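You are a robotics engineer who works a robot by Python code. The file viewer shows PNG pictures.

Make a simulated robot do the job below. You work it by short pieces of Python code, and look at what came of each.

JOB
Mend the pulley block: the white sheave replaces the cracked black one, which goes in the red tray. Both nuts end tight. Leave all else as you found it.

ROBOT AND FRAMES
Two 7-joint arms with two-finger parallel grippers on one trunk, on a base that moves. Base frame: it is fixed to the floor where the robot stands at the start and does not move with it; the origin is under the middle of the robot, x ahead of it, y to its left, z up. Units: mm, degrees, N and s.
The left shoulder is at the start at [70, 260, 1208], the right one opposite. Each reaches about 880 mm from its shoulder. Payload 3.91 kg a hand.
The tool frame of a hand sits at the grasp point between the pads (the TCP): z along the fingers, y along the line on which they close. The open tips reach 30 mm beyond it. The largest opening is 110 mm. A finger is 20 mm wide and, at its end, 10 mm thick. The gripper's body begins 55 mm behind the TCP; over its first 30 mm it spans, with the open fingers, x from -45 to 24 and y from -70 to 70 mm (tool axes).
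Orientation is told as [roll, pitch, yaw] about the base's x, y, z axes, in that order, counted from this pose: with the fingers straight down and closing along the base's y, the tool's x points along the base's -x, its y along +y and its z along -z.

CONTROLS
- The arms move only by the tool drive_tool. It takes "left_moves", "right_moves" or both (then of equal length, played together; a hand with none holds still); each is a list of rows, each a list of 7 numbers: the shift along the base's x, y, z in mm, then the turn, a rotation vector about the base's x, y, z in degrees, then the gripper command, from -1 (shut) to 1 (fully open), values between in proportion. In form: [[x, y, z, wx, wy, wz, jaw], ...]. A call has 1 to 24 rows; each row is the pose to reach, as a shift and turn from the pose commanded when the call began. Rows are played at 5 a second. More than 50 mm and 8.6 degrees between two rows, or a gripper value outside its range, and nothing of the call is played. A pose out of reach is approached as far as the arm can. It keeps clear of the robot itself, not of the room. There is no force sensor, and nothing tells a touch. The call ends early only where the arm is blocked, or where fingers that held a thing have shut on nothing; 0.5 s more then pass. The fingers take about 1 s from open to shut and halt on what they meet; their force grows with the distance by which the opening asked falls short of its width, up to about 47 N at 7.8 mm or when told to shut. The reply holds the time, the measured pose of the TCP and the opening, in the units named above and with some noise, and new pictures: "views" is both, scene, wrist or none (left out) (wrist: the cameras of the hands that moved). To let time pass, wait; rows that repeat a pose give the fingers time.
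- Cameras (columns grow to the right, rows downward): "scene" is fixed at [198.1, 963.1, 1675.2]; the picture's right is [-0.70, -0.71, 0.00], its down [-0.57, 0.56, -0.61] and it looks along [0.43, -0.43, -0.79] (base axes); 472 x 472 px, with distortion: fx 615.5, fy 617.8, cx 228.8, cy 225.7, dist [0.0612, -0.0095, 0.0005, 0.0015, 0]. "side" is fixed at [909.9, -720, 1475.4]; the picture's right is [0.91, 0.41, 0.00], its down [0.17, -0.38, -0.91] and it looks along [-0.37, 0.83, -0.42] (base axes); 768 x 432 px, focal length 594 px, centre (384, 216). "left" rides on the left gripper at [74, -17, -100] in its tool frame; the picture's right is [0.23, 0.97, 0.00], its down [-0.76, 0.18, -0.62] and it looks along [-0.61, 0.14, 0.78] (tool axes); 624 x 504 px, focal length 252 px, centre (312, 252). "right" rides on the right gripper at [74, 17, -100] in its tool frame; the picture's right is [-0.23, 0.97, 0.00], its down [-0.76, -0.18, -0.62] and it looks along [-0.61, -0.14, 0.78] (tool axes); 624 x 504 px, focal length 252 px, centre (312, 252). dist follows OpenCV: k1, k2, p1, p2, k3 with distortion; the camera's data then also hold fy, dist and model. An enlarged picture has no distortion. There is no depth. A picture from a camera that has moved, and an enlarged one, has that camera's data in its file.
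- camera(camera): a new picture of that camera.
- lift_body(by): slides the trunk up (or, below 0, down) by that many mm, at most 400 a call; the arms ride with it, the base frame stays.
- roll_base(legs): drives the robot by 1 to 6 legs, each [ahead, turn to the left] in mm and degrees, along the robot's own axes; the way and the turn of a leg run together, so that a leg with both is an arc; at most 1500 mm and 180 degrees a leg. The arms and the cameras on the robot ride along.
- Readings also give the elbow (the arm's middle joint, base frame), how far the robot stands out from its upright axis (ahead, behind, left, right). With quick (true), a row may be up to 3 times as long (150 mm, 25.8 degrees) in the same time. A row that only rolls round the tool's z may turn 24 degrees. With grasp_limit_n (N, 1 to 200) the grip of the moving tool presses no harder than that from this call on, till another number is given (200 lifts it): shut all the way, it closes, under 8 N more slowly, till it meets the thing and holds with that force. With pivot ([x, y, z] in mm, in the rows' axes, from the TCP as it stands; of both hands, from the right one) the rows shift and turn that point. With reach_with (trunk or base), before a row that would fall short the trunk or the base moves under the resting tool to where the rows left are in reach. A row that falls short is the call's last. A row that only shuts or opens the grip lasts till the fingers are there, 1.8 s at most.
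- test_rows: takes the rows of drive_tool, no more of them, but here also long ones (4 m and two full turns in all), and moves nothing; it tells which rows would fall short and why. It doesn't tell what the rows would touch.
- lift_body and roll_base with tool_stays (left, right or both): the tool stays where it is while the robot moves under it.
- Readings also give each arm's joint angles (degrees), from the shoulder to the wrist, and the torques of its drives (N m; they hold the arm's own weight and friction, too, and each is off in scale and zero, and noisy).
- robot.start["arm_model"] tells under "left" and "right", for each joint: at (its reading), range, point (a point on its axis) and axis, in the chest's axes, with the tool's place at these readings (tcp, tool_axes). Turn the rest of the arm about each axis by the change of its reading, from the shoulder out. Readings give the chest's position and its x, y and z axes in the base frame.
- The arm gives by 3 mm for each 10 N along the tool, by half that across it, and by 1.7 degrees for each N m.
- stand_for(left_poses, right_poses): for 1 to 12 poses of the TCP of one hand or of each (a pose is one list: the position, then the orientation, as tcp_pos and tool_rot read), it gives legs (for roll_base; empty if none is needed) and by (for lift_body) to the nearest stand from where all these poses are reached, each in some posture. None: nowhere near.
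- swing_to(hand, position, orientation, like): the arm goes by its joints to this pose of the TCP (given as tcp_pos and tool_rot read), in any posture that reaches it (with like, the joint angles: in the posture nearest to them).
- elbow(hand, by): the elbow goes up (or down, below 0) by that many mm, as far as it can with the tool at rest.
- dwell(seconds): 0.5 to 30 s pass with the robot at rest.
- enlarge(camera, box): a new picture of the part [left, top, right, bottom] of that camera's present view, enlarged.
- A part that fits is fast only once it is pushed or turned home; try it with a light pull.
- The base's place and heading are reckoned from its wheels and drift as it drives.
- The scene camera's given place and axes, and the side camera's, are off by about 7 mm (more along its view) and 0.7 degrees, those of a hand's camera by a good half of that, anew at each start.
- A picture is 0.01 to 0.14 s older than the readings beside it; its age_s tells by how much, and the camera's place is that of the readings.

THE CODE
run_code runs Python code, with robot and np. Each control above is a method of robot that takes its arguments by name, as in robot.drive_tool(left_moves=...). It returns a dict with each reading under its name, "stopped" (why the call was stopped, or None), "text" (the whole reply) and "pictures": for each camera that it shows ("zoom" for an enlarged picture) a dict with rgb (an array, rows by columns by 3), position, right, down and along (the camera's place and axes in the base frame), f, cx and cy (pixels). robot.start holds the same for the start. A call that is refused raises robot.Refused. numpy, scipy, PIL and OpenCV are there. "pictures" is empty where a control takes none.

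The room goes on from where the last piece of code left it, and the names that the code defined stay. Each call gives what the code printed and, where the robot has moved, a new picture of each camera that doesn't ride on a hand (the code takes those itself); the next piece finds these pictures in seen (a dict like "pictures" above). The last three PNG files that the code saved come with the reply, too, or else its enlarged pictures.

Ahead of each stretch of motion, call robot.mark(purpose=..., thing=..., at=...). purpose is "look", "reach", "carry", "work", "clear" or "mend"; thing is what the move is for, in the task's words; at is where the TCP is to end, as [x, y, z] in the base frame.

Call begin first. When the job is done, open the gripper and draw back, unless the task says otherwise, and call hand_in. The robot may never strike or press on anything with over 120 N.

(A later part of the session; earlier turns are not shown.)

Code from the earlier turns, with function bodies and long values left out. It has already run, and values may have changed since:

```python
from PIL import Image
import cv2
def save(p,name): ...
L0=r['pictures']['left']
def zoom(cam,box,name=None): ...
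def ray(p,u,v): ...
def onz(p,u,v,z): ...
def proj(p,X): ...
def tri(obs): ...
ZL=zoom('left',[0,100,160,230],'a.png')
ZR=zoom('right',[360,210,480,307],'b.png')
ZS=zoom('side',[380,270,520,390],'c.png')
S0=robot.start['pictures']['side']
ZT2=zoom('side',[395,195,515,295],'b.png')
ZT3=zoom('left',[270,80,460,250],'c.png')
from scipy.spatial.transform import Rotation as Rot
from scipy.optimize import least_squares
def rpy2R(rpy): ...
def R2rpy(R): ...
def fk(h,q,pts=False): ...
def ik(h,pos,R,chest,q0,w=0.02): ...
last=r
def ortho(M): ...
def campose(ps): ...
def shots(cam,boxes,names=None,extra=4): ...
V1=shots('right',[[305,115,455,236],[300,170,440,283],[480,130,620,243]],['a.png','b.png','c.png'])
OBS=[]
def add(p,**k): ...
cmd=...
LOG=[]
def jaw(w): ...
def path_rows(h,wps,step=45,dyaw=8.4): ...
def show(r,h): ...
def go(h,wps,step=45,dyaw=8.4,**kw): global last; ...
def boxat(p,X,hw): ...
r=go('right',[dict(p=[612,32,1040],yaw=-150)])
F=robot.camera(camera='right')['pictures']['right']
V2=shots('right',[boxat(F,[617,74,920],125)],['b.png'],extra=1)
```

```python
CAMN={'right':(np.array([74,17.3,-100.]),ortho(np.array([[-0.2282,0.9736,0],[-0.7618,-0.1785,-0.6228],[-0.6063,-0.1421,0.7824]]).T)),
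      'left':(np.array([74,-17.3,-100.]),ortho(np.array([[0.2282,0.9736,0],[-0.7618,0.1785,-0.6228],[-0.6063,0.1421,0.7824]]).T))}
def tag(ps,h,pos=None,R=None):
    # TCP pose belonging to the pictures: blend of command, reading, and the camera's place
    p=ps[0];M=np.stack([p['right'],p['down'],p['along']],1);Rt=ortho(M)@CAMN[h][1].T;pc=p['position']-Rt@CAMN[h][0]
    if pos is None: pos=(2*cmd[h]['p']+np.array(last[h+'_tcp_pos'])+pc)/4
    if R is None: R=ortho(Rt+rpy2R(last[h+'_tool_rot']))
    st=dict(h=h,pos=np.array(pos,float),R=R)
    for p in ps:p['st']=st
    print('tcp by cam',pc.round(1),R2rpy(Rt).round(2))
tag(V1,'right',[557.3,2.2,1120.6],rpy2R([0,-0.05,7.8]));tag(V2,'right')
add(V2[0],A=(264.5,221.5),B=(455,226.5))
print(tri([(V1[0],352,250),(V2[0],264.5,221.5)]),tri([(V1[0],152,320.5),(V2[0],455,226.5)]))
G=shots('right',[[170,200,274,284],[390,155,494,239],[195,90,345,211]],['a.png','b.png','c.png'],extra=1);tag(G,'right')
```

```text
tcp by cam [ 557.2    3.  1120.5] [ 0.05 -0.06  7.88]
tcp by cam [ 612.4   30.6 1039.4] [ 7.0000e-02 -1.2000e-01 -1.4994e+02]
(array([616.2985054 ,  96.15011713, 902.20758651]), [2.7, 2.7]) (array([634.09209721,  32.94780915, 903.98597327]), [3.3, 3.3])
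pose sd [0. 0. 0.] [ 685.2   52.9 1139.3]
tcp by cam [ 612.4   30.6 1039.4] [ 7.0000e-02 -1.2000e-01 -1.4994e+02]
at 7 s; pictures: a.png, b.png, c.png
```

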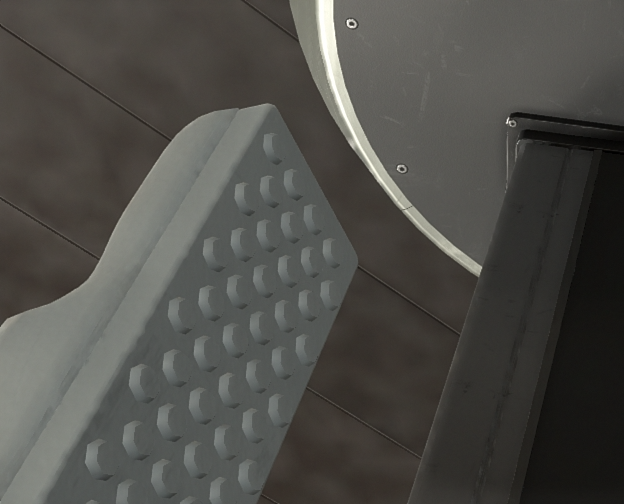

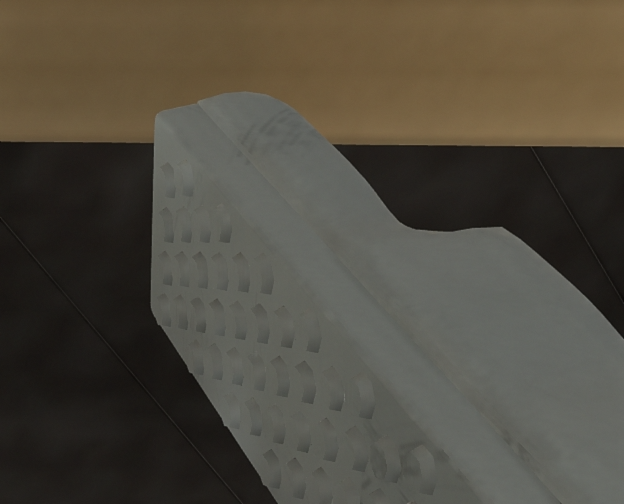

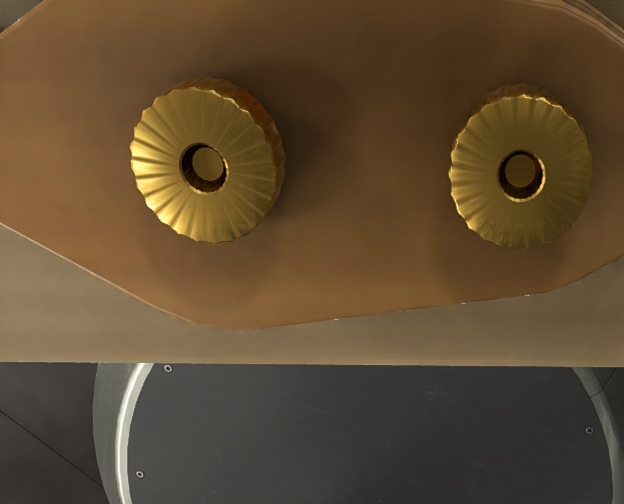

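```python
add(G[2],A=(204,168),B=(521,175.5))
FING=[(G[0],(1,-1),273,103,110),(G[0],(-1,-1),359,260,110),(G[1],(1,1),156,113,110),(G[1],(-1,1),151,312,110)]
ZR['st']=dict(h='right',pos=np.array([381.4,-63.2,1120.7]),R=rpy2R([0.03,-0.07,0]),pre=True)
stL=dict(h='left',pos=np.array([524.5,371.6,1071.0]),R=rpy2R([0,0.06,0]),pre=True)
ZL['st']=stL;L0['st']=stL;ZT3['st']=stL
for p in (ZS,ZT2,S0): p['st']=dict(h='side')
add(ZR,A=(417,273),B=(219,344));add(ZL,A=(126,270),ring=(485,203))
add(ZS,A=(266,101),B=(254,176),W=(482,159.5),bear=(479,328),card=(669,401));add(ZT2,drum=(487,191),t1=(184,172),t2=(204,73),t3=(492,88));add(ZT3,t1=(120,80),t2=(501,55),t3=(420,452));add(L0,drum=(230.5,256))
def cam_of(p,cal,pre=np.zeros(3),dp=np.zeros(6)):
    st=p['st'];h=st['h'];c=cal[h];dR=Rot.from_rotvec(np.radians(c[3:])).as_matrix()
    if h in CAMN:
        R=Rot.from_rotvec(np.radians(dp[3:])).as_matrix()@st['R']
        o=st['pos']+dp[:3]+R@(CAMN[h][0]+c[:3]);M=R@CAMN[h][1]@dR
    else:
        o=np.array(p['position'])+c[:3];M=ortho(np.stack([p['right'],p['down'],p['along']],1))@dR
    if st.get('pre') or h not in CAMN:
        Rz=Rot.from_rotvec([0,0,np.radians(pre[2])]).as_matrix();b=np.array([170,10,0]);o=Rz@(o-b)+b+[pre[0],pre[1],0];M=Rz@M
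    return dict(position=o,right=M[:,0],down=M[:,1],along=M[:,2],f=p['f'],cx=p['cx'],cy=p['cy'],rgb=p['rgb'])
SAMEZ=[('A','B')];INIT={}
def BA(verbose=True):
    global CAL,PRE,PT,DP
    names=sorted({o[1] for o in OBS});sts=[]
    for o in OBS:
        s=o[0]['st']
        if s['h'] in CAMN and not any(s is t for t in sts): sts.append(s)
    idx={id(s):i for i,s in enumerate(sts)}
    def un(x):
        cal={'right':x[0:6],'left':x[6:12],'side':x[12:18]};pre=x[18:21];fg=x[21:24];k=24
        dp=x[k:k+6*len(sts)].reshape(-1,6);k+=6*len(sts)
        return cal,pre,fg,dp,dict(zip(names,x[k:].reshape(-1,3)))
    def f(x,det=False):
        cal,pre,fg,dp,P=un(x);res=[];D=[]
        for p,n,u,v in OBS:
            i=idx.get(id(p['st']));c=cam_of(p,cal,pre,dp[i] if i is not None else np.zeros(6))
            d=(P[n]-c['position'])@c['along'];e=(proj(c,P[n])-[u,v])*d/c['f']
            sg=np.hypot(0.8*d/c['f'],1.5 if n in('ring','card','t1','t2','t3') else (0.8 if n=='drum' else 0.15))
            res+=list(e/sg);D.append((p['st']['h'],n,e.round(1)))
        for p,(sx,sy),u,v,w in FING:
            c=cam_of(dict(p,st=dict(h=p['st']['h'],pos=np.zeros(3),R=np.eye(3))),cal);X=np.array([sx*(10+fg[0]),sy*(w/2+fg[1]),30+fg[2]])
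            e=(proj(c,X)-[u,v])*((X-c['position'])@c['along'])/c['f'];res+=list(e/0.4);D.append((p['st']['h'],'fing',e.round(1)))
        for h in cal: res+=list(cal[h]/(np.array([3,3,3,.35,.35,.35]) if h in CAMN else np.array([6,6,6,.6,.6,.6])))
        res+=list(pre/[3,3,.3])+list(fg/[1.5,.7,.7])+list((dp/[.5,.5,.5,.06,.06,.06]).ravel())
        for a,b in SAMEZ: res.append((P[a][2]-P[b][2])/.3)
        return D if det else np.array(res)
    x0=np.r_[np.zeros(24+6*len(sts)),np.ravel([INIT.get(n,tri([(o[0],o[2],o[3]) for o in OBS if o[1]==n])[0] if n not in INIT else 0) for n in names])]
    s=least_squares(f,x0);CAL,PRE,fg,dp,PT=un(s.x);DP={k:dp[i] for k,i in idx.items()}
    sd=np.sqrt(np.diag(np.linalg.inv(s.jac.T@s.jac)));sc,_,_,_,sP=un(sd)
    print('cost',round(2*s.cost,1),'dof',len(s.fun)-len(s.x),'pre',PRE.round(2),'fg',fg.round(2))
    for h in CAL: print(h,CAL[h].round(2),'+-',sc[h].round(2))
    for n in names: print(n,PT[n].round(1),'+-',sP[n].round(1))
    if verbose: print([(h,n,list(map(float,e))) for h,n,e in f(s.x,True) if np.abs(e).max()>0.5])
def C(p): return cam_of(p,CAL,PRE,DP.get(id(p['st']),np.zeros(6)))
np.set_printoptions(suppress=True)
BA()
```

```text
cost 12.4 dof 35 pre [-0.19  0.98 -0.04] fg [-0.33  0.59 -0.23]
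right [-4.37 -1.97  4.46 -0.13 -0.05 -0.08] +- [0.89 0.6  1.2  0.21 0.16 0.14]
left [-2.32 -0.67 -0.64 -0.12 -0.01 -0.33] +- [2.06 2.4  2.04 0.31 0.27 0.22]
side [-0.59 -2.62 -1.9  -0.47  0.35  0.02] +- [4.58 4.   5.06 0.24 0.22 0.34]
A [615.5  91.7 913. ] +- [0.5 0.6 1.6]
B [632.3  31.9 913.1] +- [0.4 0.4 1.6]
W [711.  138.9 876.6] +- [0.8 0.9 2. ]
bear [745.7   7.4 882.4] +- [0.8 0.7 1.9]
card [827.1  17.4 863.4] +- [1.7 1.7 2.8]
drum [664.1 302.7 936.9] +- [1.2 1.6 2. ]
ring [596.  159.8 865.5] +- [1.3 1.3 2.7]
t1 [497.7 352.1 889.5] +- [1.7 2.4 2.9]
t2 [462.1 472.  887.2] +- [2.1 3.9 3.8]
t3 [611.8 515.6 888.1] +- [2.2 3.8 3.4]
[]
at 7 s; pictures: none, as the robot has not moved
```

```python
def circ(c,pts,z):
    X=np.array([onz(c,u,v,z)[:2] for u,v in pts]);A=np.c_[2*X,np.ones(len(X))];s=np.linalg.lstsq(A,(X**2).sum(1),rcond=None)[0]
    return s[:2].round(1),round(2*float(np.sqrt(s[2]+s[0]**2+s[1]**2)),1)
print('nutA',circ(C(G[2]),[(131,160),(197,87),(276,170),(212,243)],913),'hole',circ(C(G[2]),[(181,167),(203,143),(227,169),(205,193)],913))
print('pin',circ(C(G[2]),[(193,164),(208,148),(224,164),(209,180)],905))
print('sheave',circ(C(V1[1]),[(402,245),(470,298),(490,162),(430,186),(545,261)],876.6))
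bv=(PT['A']-PT['B']);bv[2]=0;bv/=np.linalg.norm(bv);bu=np.array([bv[1],-bv[0],0]);print('axis',np.degrees(np.arctan2(bu[1],bu[0])))
def uv(X): d=X-PT['A'];return np.array([d@bu,d@bv,X[2]]).round(1)
for q in [(101,198),(118,158),(222,86),(252,81),(480,126),(560,180),(578,218),(563,252),(478,296),(285,319),(262,317),(120,240),(20,338),(600,342)]: print(q,uv(onz(C(V2[0]),*q,899 if q[1]<330 else 857)))
def onv(c,u,v,vv):
    o,d=ray(c,u,v);return o+d*((PT['A']+bv*vv-o)@bv)/(d@bv)
Z2=zoom('side',[366,290,466,362],'a.png');Z2['st']=dict(h='side')
def overlay(p,curves,name,scale=1):
    c=C(p);im=np.ascontiguousarray(p['rgb']).astype(np.uint8).copy()
    if scale!=1: im=cv2.resize(im,None,fx=scale,fy=scale,interpolation=cv2.INTER_CUBIC)
    cols=[(255,0,0),(0,255,0),(0,128,255),(255,0,255),(0,255,255),(255,255,0)]
    for i,X in enumerate(curves):
        q=(proj(c,np.atleast_2d(X))+.5)*scale-.5
        for a in q: cv2.circle(im,(int(a[0]*16),int(a[1]*16)),12,cols[i%6],-1,cv2.LINE_AA,4)
    Image.fromarray(im).save(name)
def ring3(c,d,z=None,n=36):
    t=np.linspace(0,2*np.pi,n,endpoint=False);return np.c_[c[0]+d/2*np.cos(t),c[1]+d/2*np.sin(t),np.full(n,c[2] if z is None else z)]
overlay(Z2,[ring3(PT['B'],28),ring3(PT['B'],28,899),ring3(PT['W'],58),ring3(PT['W'],58,857)],'b.png',2)
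```

```text
nutA (array([615.5,  91.7]), 28.2) hole (array([615.5,  91.7]), 9.0)
pin (array([614.2,  92.3]), 6.2)
sheave (array([710.8, 138.3]), 56.6)
axis 15.712044718635608
(101, 198) [  3.1  57.9 899. ]
(118, 158) [ 15.2  48.6 899. ]
(222, 86) [ 35.3  10.8 899. ]
(252, 81) [ 36.8   1.4 899. ]
(480, 126) [ 26.5 -69.5 899. ]
(560, 180) [ 11.7 -97.3 899. ]
(578, 218) [   0.2 -105.2  899. ]
(563, 252) [ -11.  -101.6  899. ]
(478, 296) [-27.2 -72.3 899. ]
(285, 319) [-37.4   0.7 899. ]
(262, 317) [-36.8   9.4 899. ]
(120, 240) [-10.2  55.4 899. ]
(20, 338) [-64.5 132.9 857. ]
(600, 342) [ -61.  -132.9  857. ]
at 7 s; pictures: a.png, b.png
```

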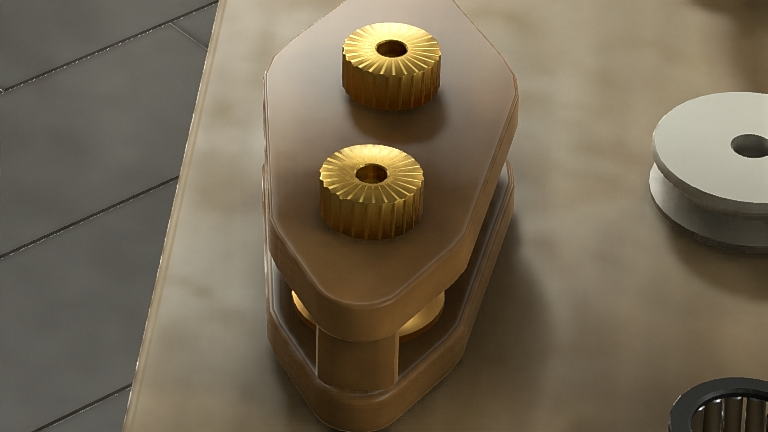

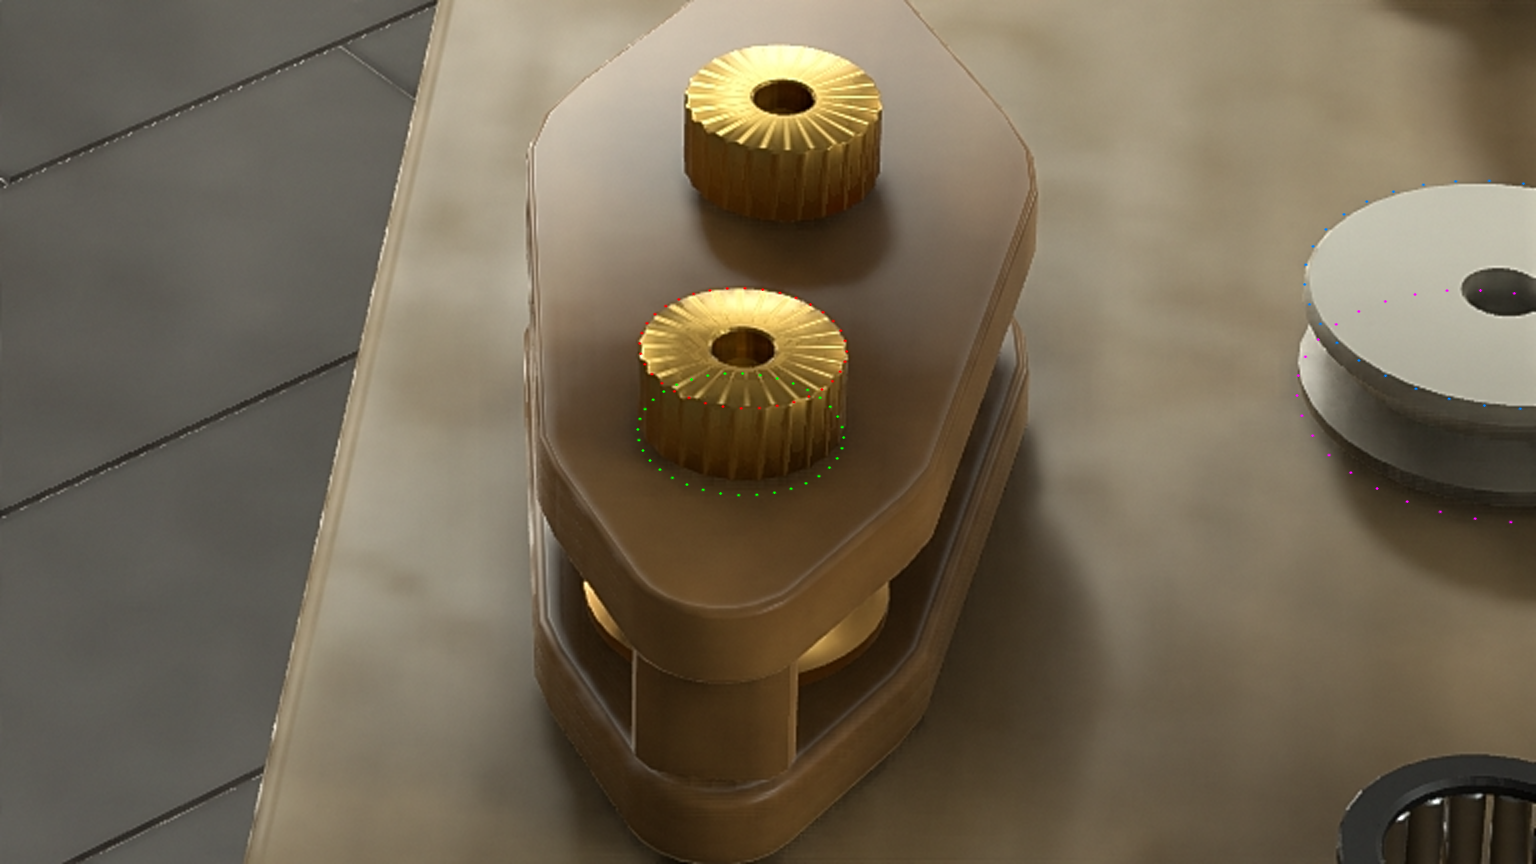

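```python
robot.mark(purpose='reach',thing='first nut',at=[632.3,31.9,933])
r=go('right',[dict(p=[632.3,31.9,955],yaw=-318,w=44)])
def pic(h,name=None):
    p=robot.camera(camera=h)['pictures'][h]
    if h in CAMN: tag([p],h)
    else: p['st']=dict(h=h)
    if name: save(p,name)
    return p
def zat(F,X,hw,name=None):
    h=F['st']['h']
    if h in CAMN: b=boxat(C(F),X,hw)
    else:
        u,v=proj(C(F),X);b=[u-hw,v-hw*9/16,u+hw,v+hw*9/16]
    p=zoom(h,b,name);p['st']=F['st'];return p
F3=pic('right','a.png');V3=zat(F3,PT['B'],60,'b.png');V3a=zat(F3,PT['A'],60,'c.png')
print(proj(C(V3),PT['B']),proj(C(V3a),PT['A']))
```

```text
t11.0 right pos [634.1, 32.5, 954.2] rot [-0.1, 0.1, 41.9] w 44.3 | cmd [632.3  31.9 955. ] -318 
   q [103.8, 5.7, -107.0, 105.2, -71.6, 9.3, 154.8] tq [21.17, 0.62, 7.44, -0.37, 0.02, -0.19, 0.0] stop None
tcp by cam [634.9  32.9 954.2] [-0.12  0.07 41.94]
[313.22700355 252.57084579] [315.91786544 253.62184463]
at 11 s; pictures: scene, side, a.png, b.png, c.png
```

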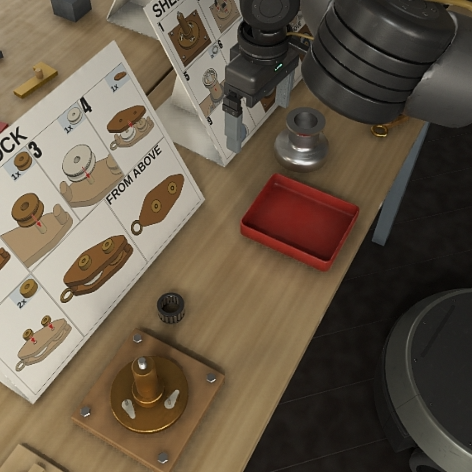

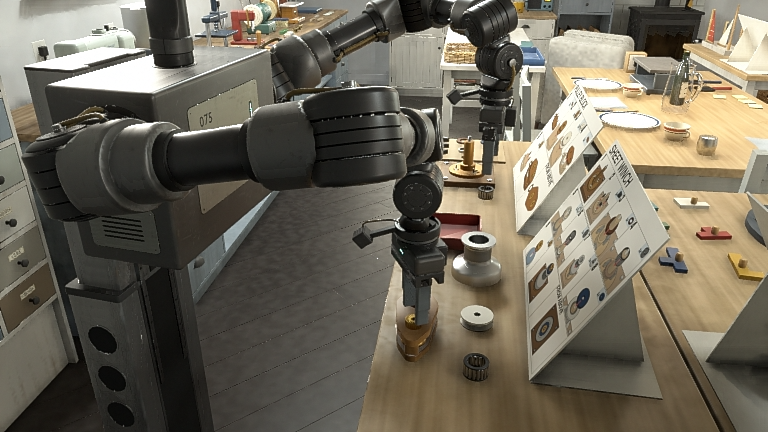

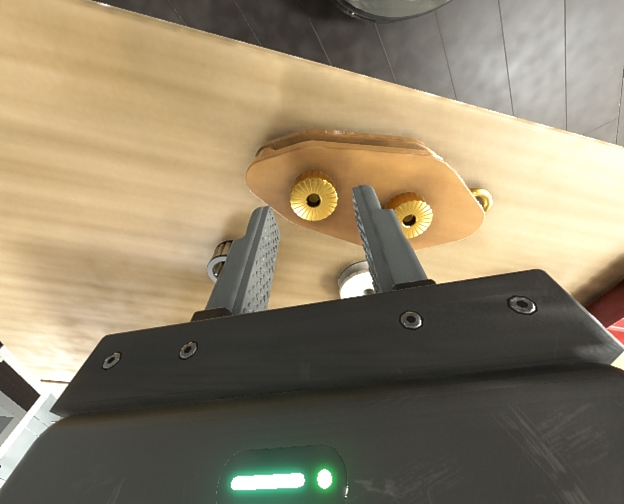

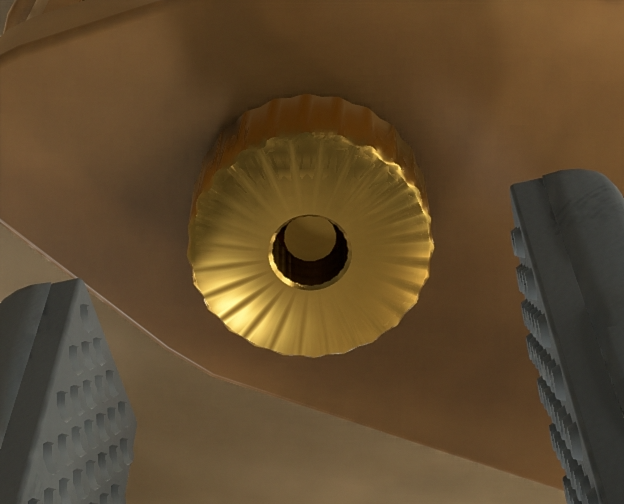

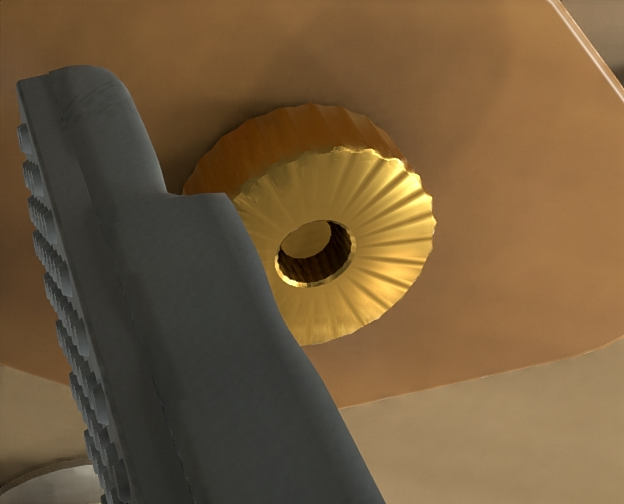

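```python
add(V3,B=(311,252));add(V3a,A=(316,253.5))
FING+=[(V3,(1,-1),80,278,44.2),(V3,(-1,-1),136,418,44.2),(V3,(1,1),510,185,44.2)]
INIT=dict(PT);BA()
cmd['right']['p']=F3['st']['pos']+DP[id(F3['st'])][:3];print(cmd['right'])
B=PT['B'].copy();A=PT['A'].copy()
r=go('right',[dict(p=[B[0],B[1],B[2]+20.5],n=2),dict(w=0)])
P0=pic('right');
robot.mark(purpose='work',thing='first nut',at=[B[0],B[1],B[2]+20.5])
r=go('right',[dict(yaw=-298,n=3)])
P1=pic('right')
Image.fromarray(np.hstack([P0['rgb'],P1['rgb']])).save('a.png')
zat(P1,B,60,'b.png');
```

```text
cost 15.5 dof 45 pre [-0.23  1.02 -0.04] fg [-0.41  0.79 -0.21]
right [-4.28 -1.74  4.23 -0.17 -0.09 -0.09] +- [0.6  0.46 0.96 0.16 0.14 0.14]
left [-2.38 -0.87 -0.77 -0.12 -0.02 -0.34] +- [2.03 2.3  1.98 0.31 0.27 0.22]
side [-0.59 -2.36 -1.69 -0.47  0.34  0.02] +- [4.54 3.83 5.02 0.23 0.22 0.32]
A [615.5  91.6 913.3] +- [0.3 0.5 1.2]
B [632.3  31.8 913.5] +- [0.3 0.3 1.2]
W [710.9 138.7 877. ] +- [0.7 0.8 1.5]
bear [745.7   7.3 882.9] +- [0.7 0.6 1.5]
card [827.   17.3 863.9] +- [1.6 1.6 2.4]
drum [664.1 302.4 937.3] +- [1.1 1.5 1.7]
ring [596.1 159.6 865.8] +- [1.2 1.2 2.4]
t1 [497.7 351.9 889.9] +- [1.6 2.3 2.7]
t2 [462.2 471.7 887.6] +- [2.  3.7 3.6]
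t3 [611.8 515.2 888.4] +- [2.1 3.6 3.2]
[]
{'p': array([633.4975525 ,  32.41082459, 954.50629387]), 'yaw': -318, 'w': 44}
t12.5 right pos [632.0, 31.7, 933.6] rot [-0.1, 0.2, 42.2] w 26.8 | cmd [632.3  31.8 934. ] -318 
   q [101.5, 5.6, -108.1, 105.0, -70.8, 6.7, 154.4] tq [21.15, 1.17, 7.47, 0.16, 0.04, -0.41, 0.04] stop None
tcp by cam [632.3  31.5 933.7] [-0.01  0.04 42.29]
t13.5 right pos [634.1, 30.1, 934.0] rot [0.0, 0.2, 62.0] w 26.8 | cmd [632.3  31.8 934. ] -298 
   q [102.5, 5.2, -109.9, 105.1, -68.9, 7.3, 135.0] tq [21.45, 0.48, 7.36, -0.44, 0.26, -0.29, 0.04] stop None
tcp by cam [632.9  31.9 933.8] [-0.03  0.04 62.01]
at 13 s; pictures: scene, side, a.png, b.png
```

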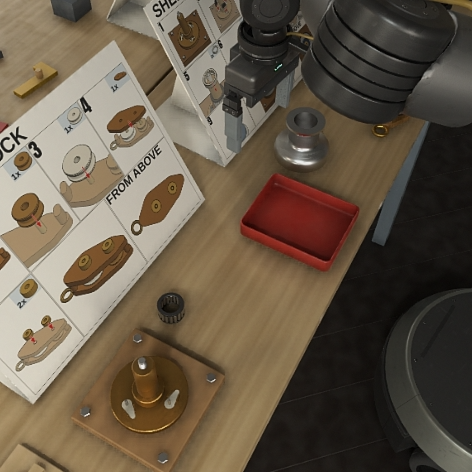

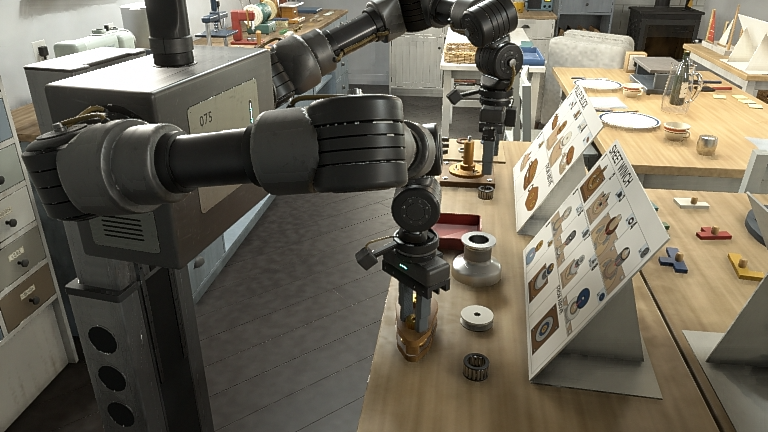

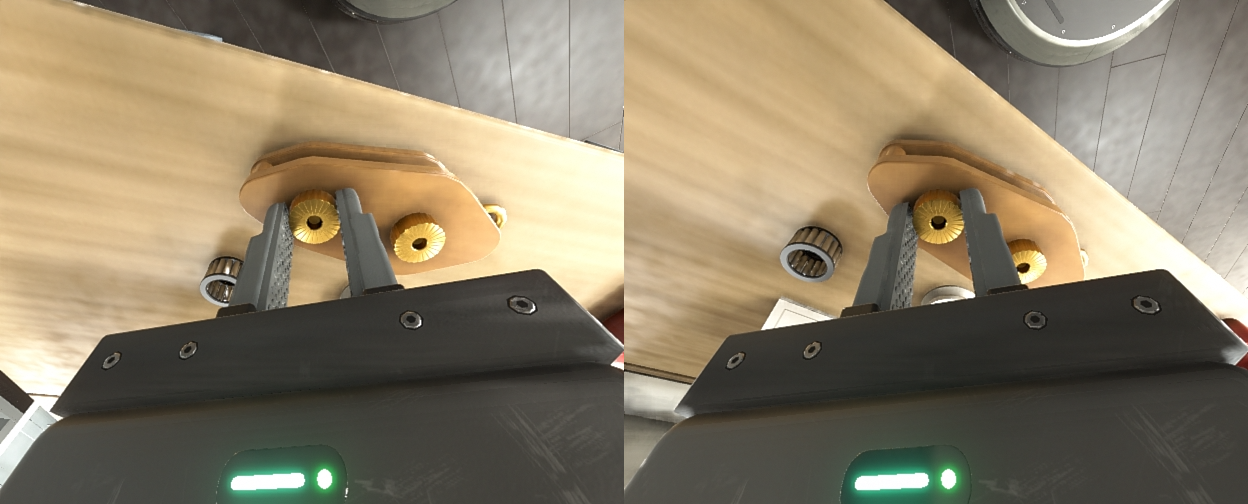

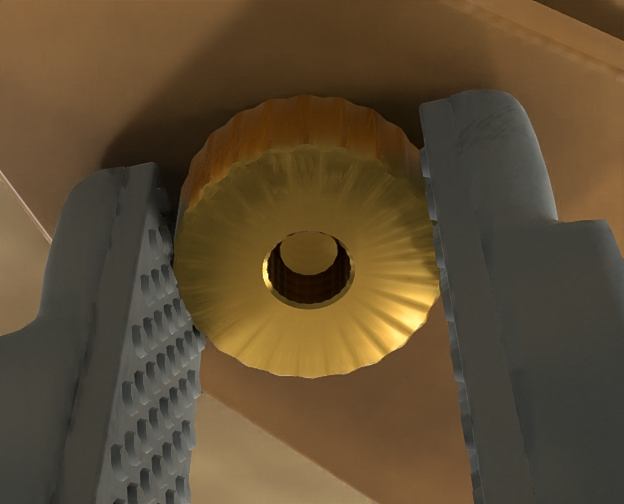

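```python
V4a=zat(P1,A,60,'a.png');print(proj(C(V4a),A))
print(onz(C(P0),419,243,913.4),onz(C(P1),1025-624,268,913.4))
Z3=zoom('side',[366,290,466,362]);Z3['st']=dict(h='side')
Image.fromarray(np.vstack([Z2['rgb'],Z3['rgb']])).save('b.png')
zoom('scene',[350,55,440,145],'c.png');
```

```text
[315.38084609 254.66445164]
[615.85553307  91.51945336 913.4       ] [614.554754    92.87156464 913.4       ]
at 13 s; pictures: a.png, b.png, c.png
```

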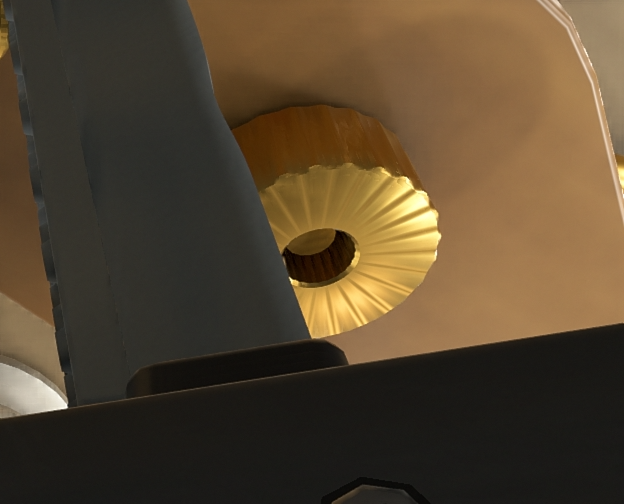

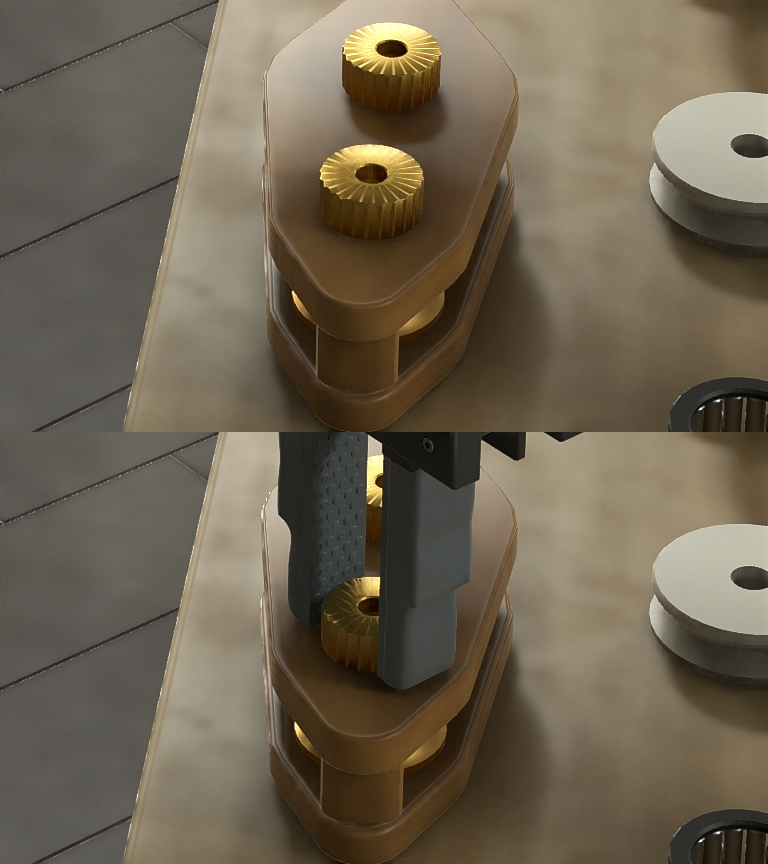

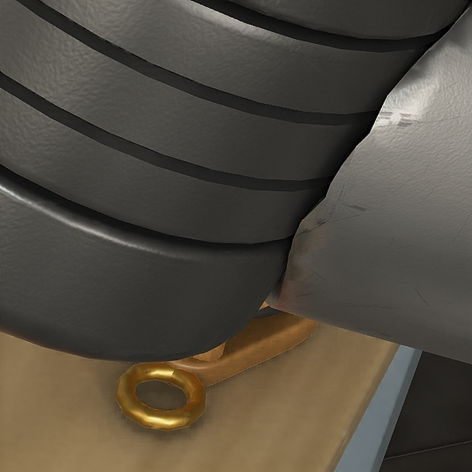

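```python
def sidez(box=[366,290,466,362]):
    p=zoom('side',box);p['st']=dict(h='side');return p
r=go('right',[dict(yaw=-178)],dyaw=20)
P2=pic('right','a.png');V5=zat(P2,B,60,'b.png');Z4=sidez()
Image.fromarray(np.vstack([Z3['rgb'],Z4['rgb']])).save('c.png')
```

```text
t15.1 right pos [633.6, 30.2, 934.9] rot [-0.1, 0.1, -178.0] w 26.8 | cmd [632.3  31.8 934. ] -178 
   q [110.2, 1.9, -121.3, 106.7, -55.4, 10.9, 18.4] tq [20.26, 1.42, 5.95, 0.2, -0.39, -0.03, 0.08] stop None
tcp by cam [633.1  31.2 934.2] [  -0.16    0.18 -177.92]
at 15 s; pictures: scene, side, a.png, b.png, c.png
```

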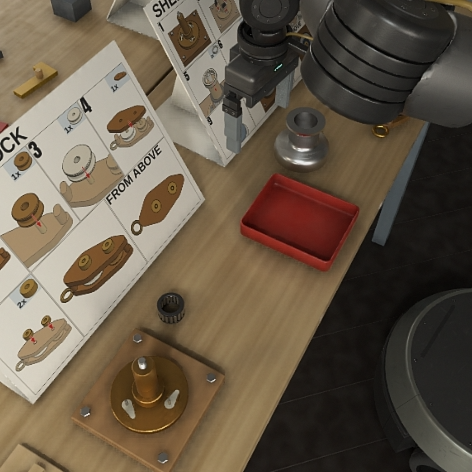

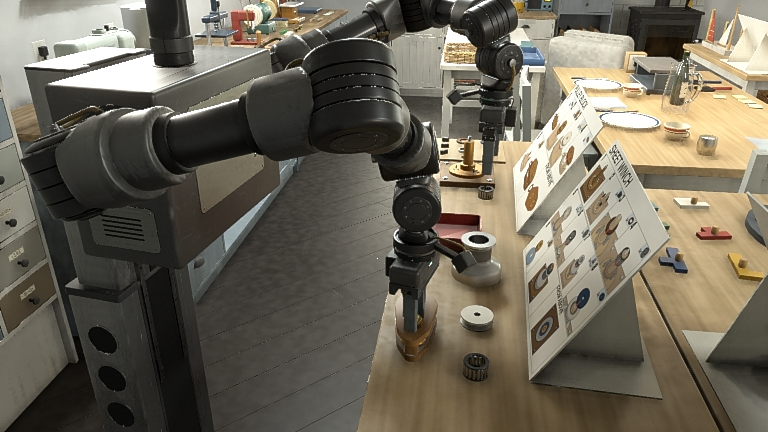

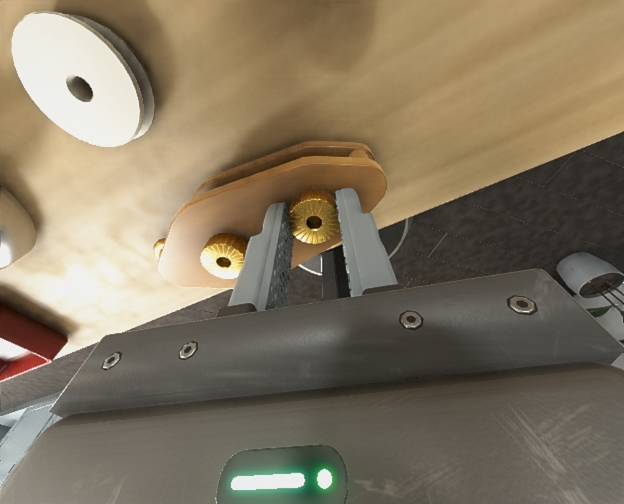

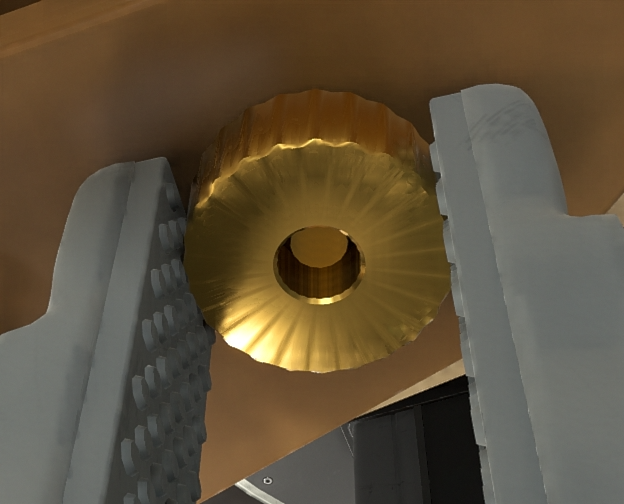

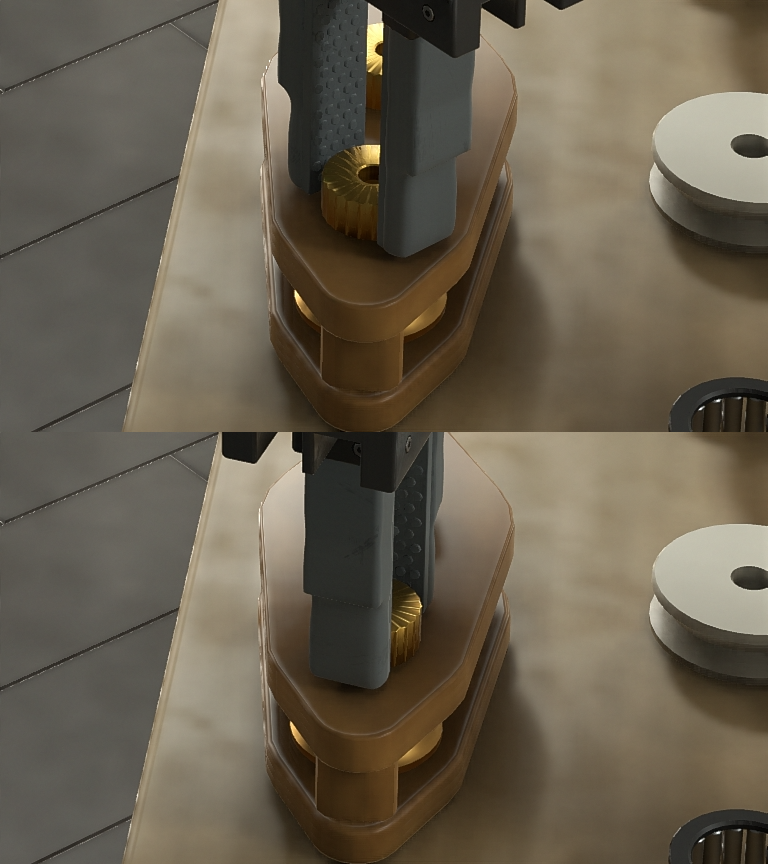

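```python
NB=[262,178,366,262]
def nutz():
    p=zoom('right',NB);return p
N1=nutz()
r=go('right',[dict(yaw=2)],dyaw=23)
P3=pic('right','a.png');N2=nutz();Z5=sidez()
Image.fromarray(np.hstack([N1['rgb'],N2['rgb']])).save('b.png')
Image.fromarray(np.vstack([Z4['rgb'],Z5['rgb']])).save('c.png')
```

```text
t17.1 right pos [633.7, 29.9, 934.5] rot [0.0, 0.0, 1.7] w 26.8 | cmd [632.3  31.8 934. ] 2 
   q [116.4, -2.4, -131.2, 107.7, -43.0, 13.9, -158.0] tq [19.99, 1.42, 6.44, -0.92, 0.57, -0.21, 0.07] stop None
tcp by cam [632.8  30.4 935.1] [-0.05  0.03  1.99]
at 17 s; pictures: scene, side, a.png, b.png, c.png
```

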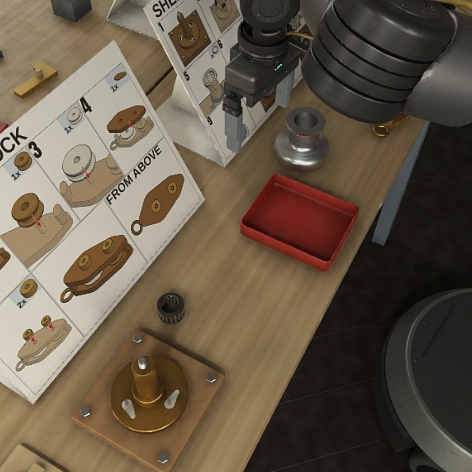

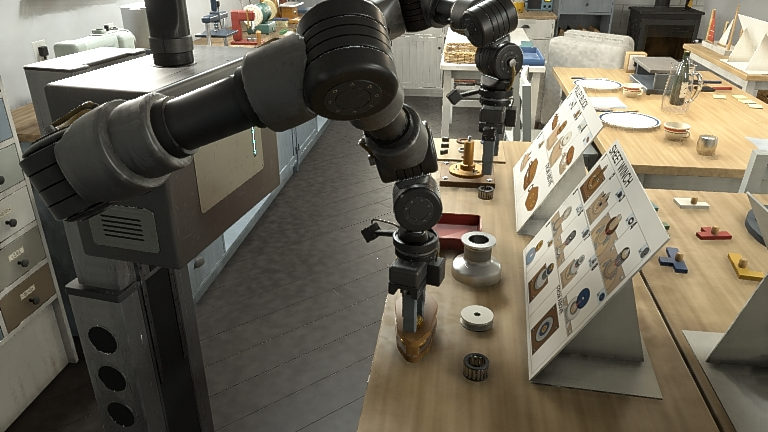

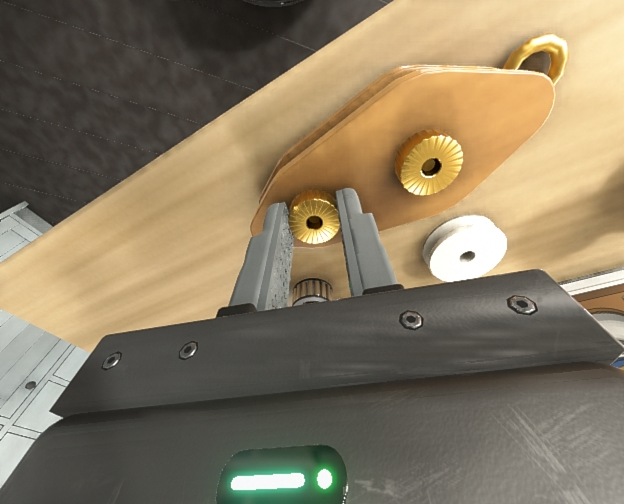

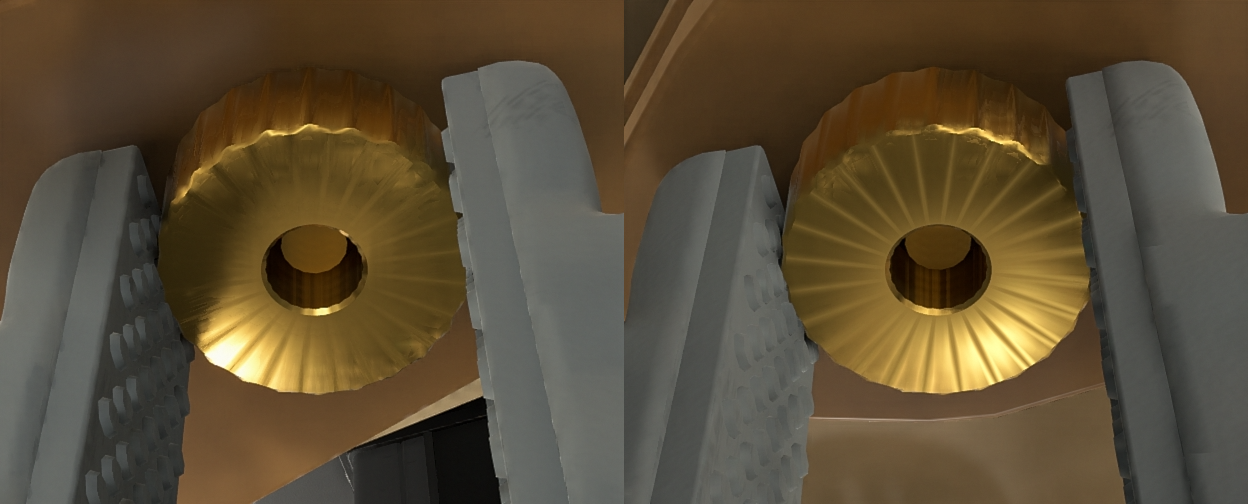

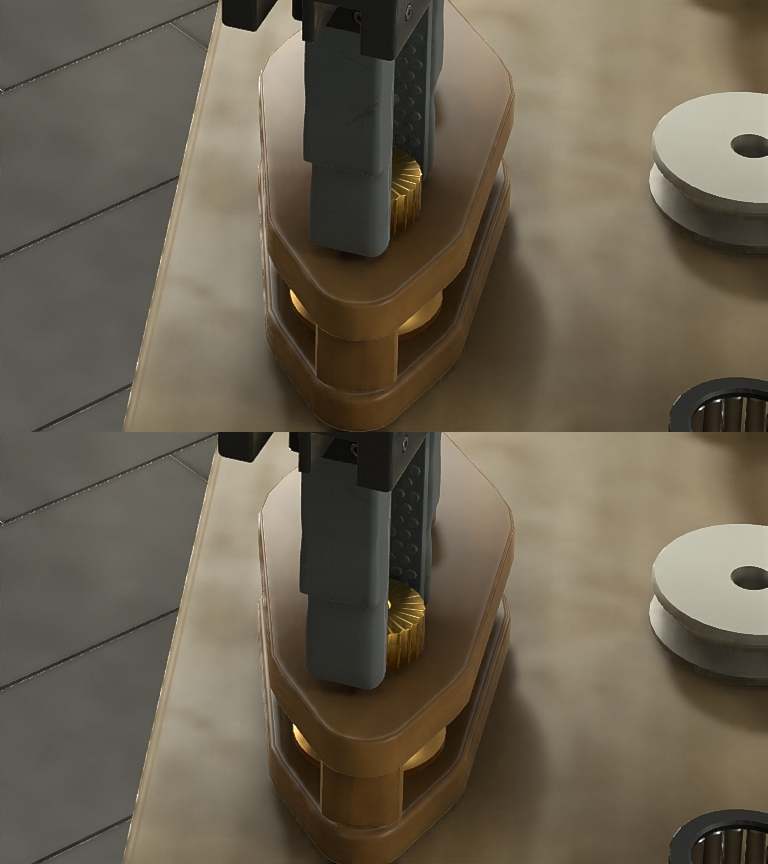

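```python
r=go('right',[dict(p=cmd['right']['p']+[0,0,3.5])])
N3=nutz();Z6=sidez()
Image.fromarray(np.hstack([N2['rgb'],N3['rgb']])).save('b.png')
Image.fromarray(np.vstack([Z5['rgb'],Z6['rgb']])).save('c.png')
```

```text
t17.7 right pos [633.6, 30.9, 935.8] rot [-0.4, 0.1, 1.8] w 26.8 | cmd [632.3  31.8 937.5] 2 
   q [116.6, -2.6, -131.2, 107.6, -43.2, 14.2, -157.9] tq [22.32, 3.07, 6.42, -2.06, 0.12, -0.25, 0.05] stop None
at 18 s; pictures: scene, side, b.png, c.png
```

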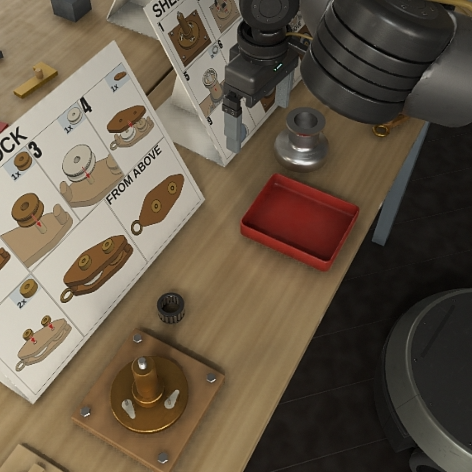

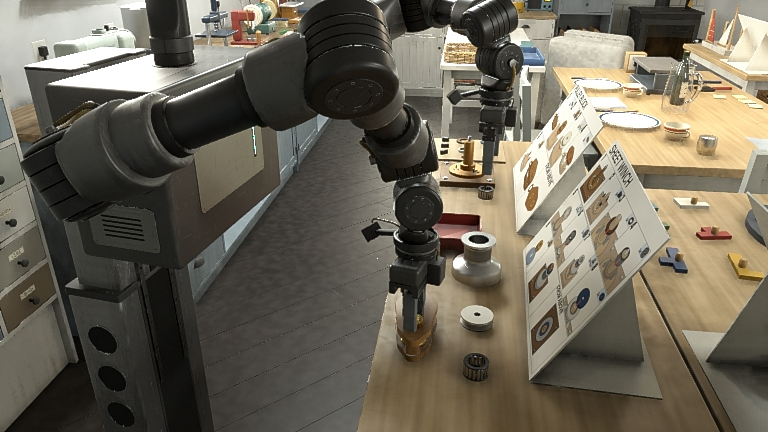

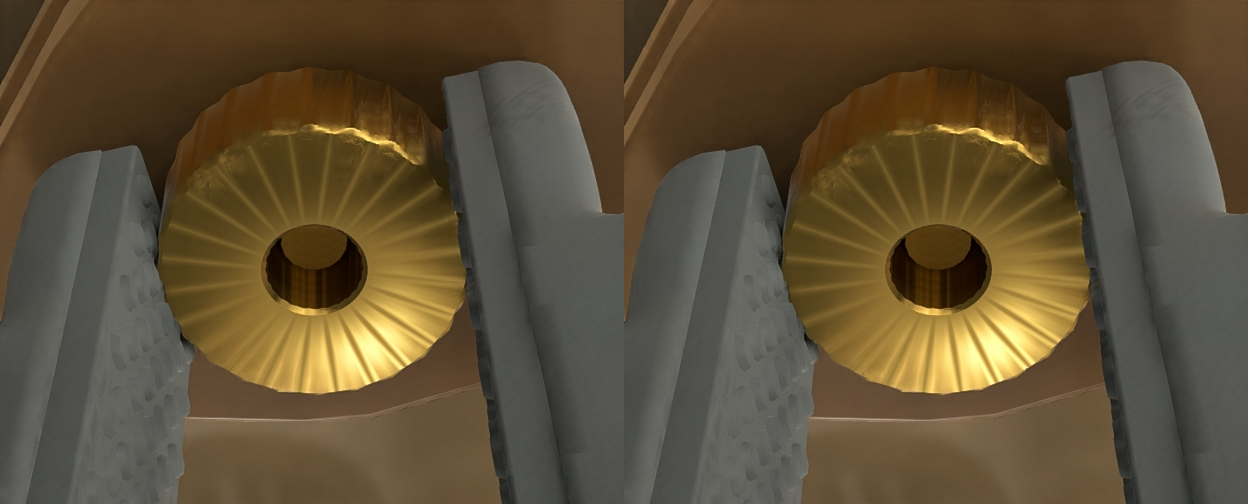

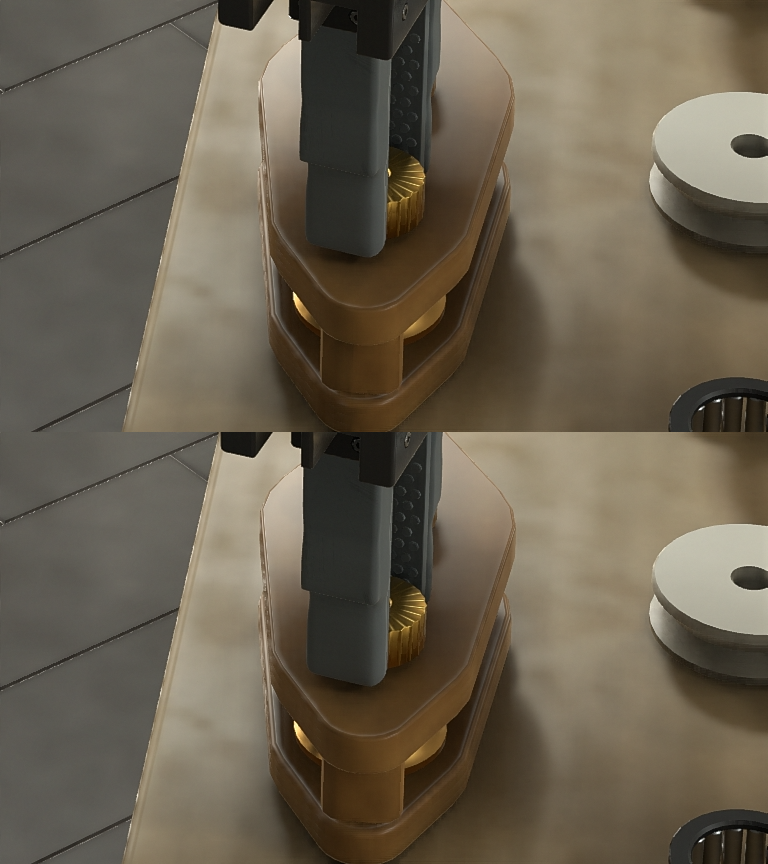

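```python
def intool(p,u,v,z,h='right'):
    c=cam_of(dict(p,st=dict(h=h,pos=np.zeros(3),R=np.eye(3))),CAL);return onz(c,u,v,z)
print('nut in tool',intool(N2,314.5,270,20.3))
p=cmd['right']['p'].copy();p[2]=935.0
r=go('right',[dict(p=p),dict(w=42),dict(yaw=-322),dict(w=0)],dyaw=23.7)
N4=nutz()
r=go('right',[dict(yaw=8)],dyaw=23.7)
P4=pic('right','a.png');N5=nutz();Z7=sidez()
Image.fromarray(np.hstack([N4['rgb'],N5['rgb']])).save('b.png')
Image.fromarray(np.vstack([Z5['rgb'],Z7['rgb']])).save('c.png')
```

```text
nut in tool [-1.47147571 -0.02517624 20.3       ]
t22.2 right pos [634.3, 30.6, 935.1] rot [-0.1, -0.1, 37.9] w 26.8 | cmd [632.3  31.8 935. ] -322 
   q [101.4, 5.7, -107.9, 105.2, -71.0, 6.4, 158.8] tq [20.18, 0.98, 7.32, 0.29, -0.04, 0.17, -0.03] stop None
t25.3 right pos [632.3, 29.8, 936.4] rot [-0.1, 0.1, 8.1] w 26.8 | cmd [632.3  31.8 935. ] 8 
   q [117.7, -3.2, -132.8, 108.1, -40.8, 14.3, -163.4] tq [19.27, 2.79, 4.94, -1.24, 0.35, -0.6, -0.02] stop None
tcp by cam [633.4  31.4 936.3] [-0.1  -0.12  8.11]
at 25 s; pictures: scene, side, a.png, b.png, c.png
```

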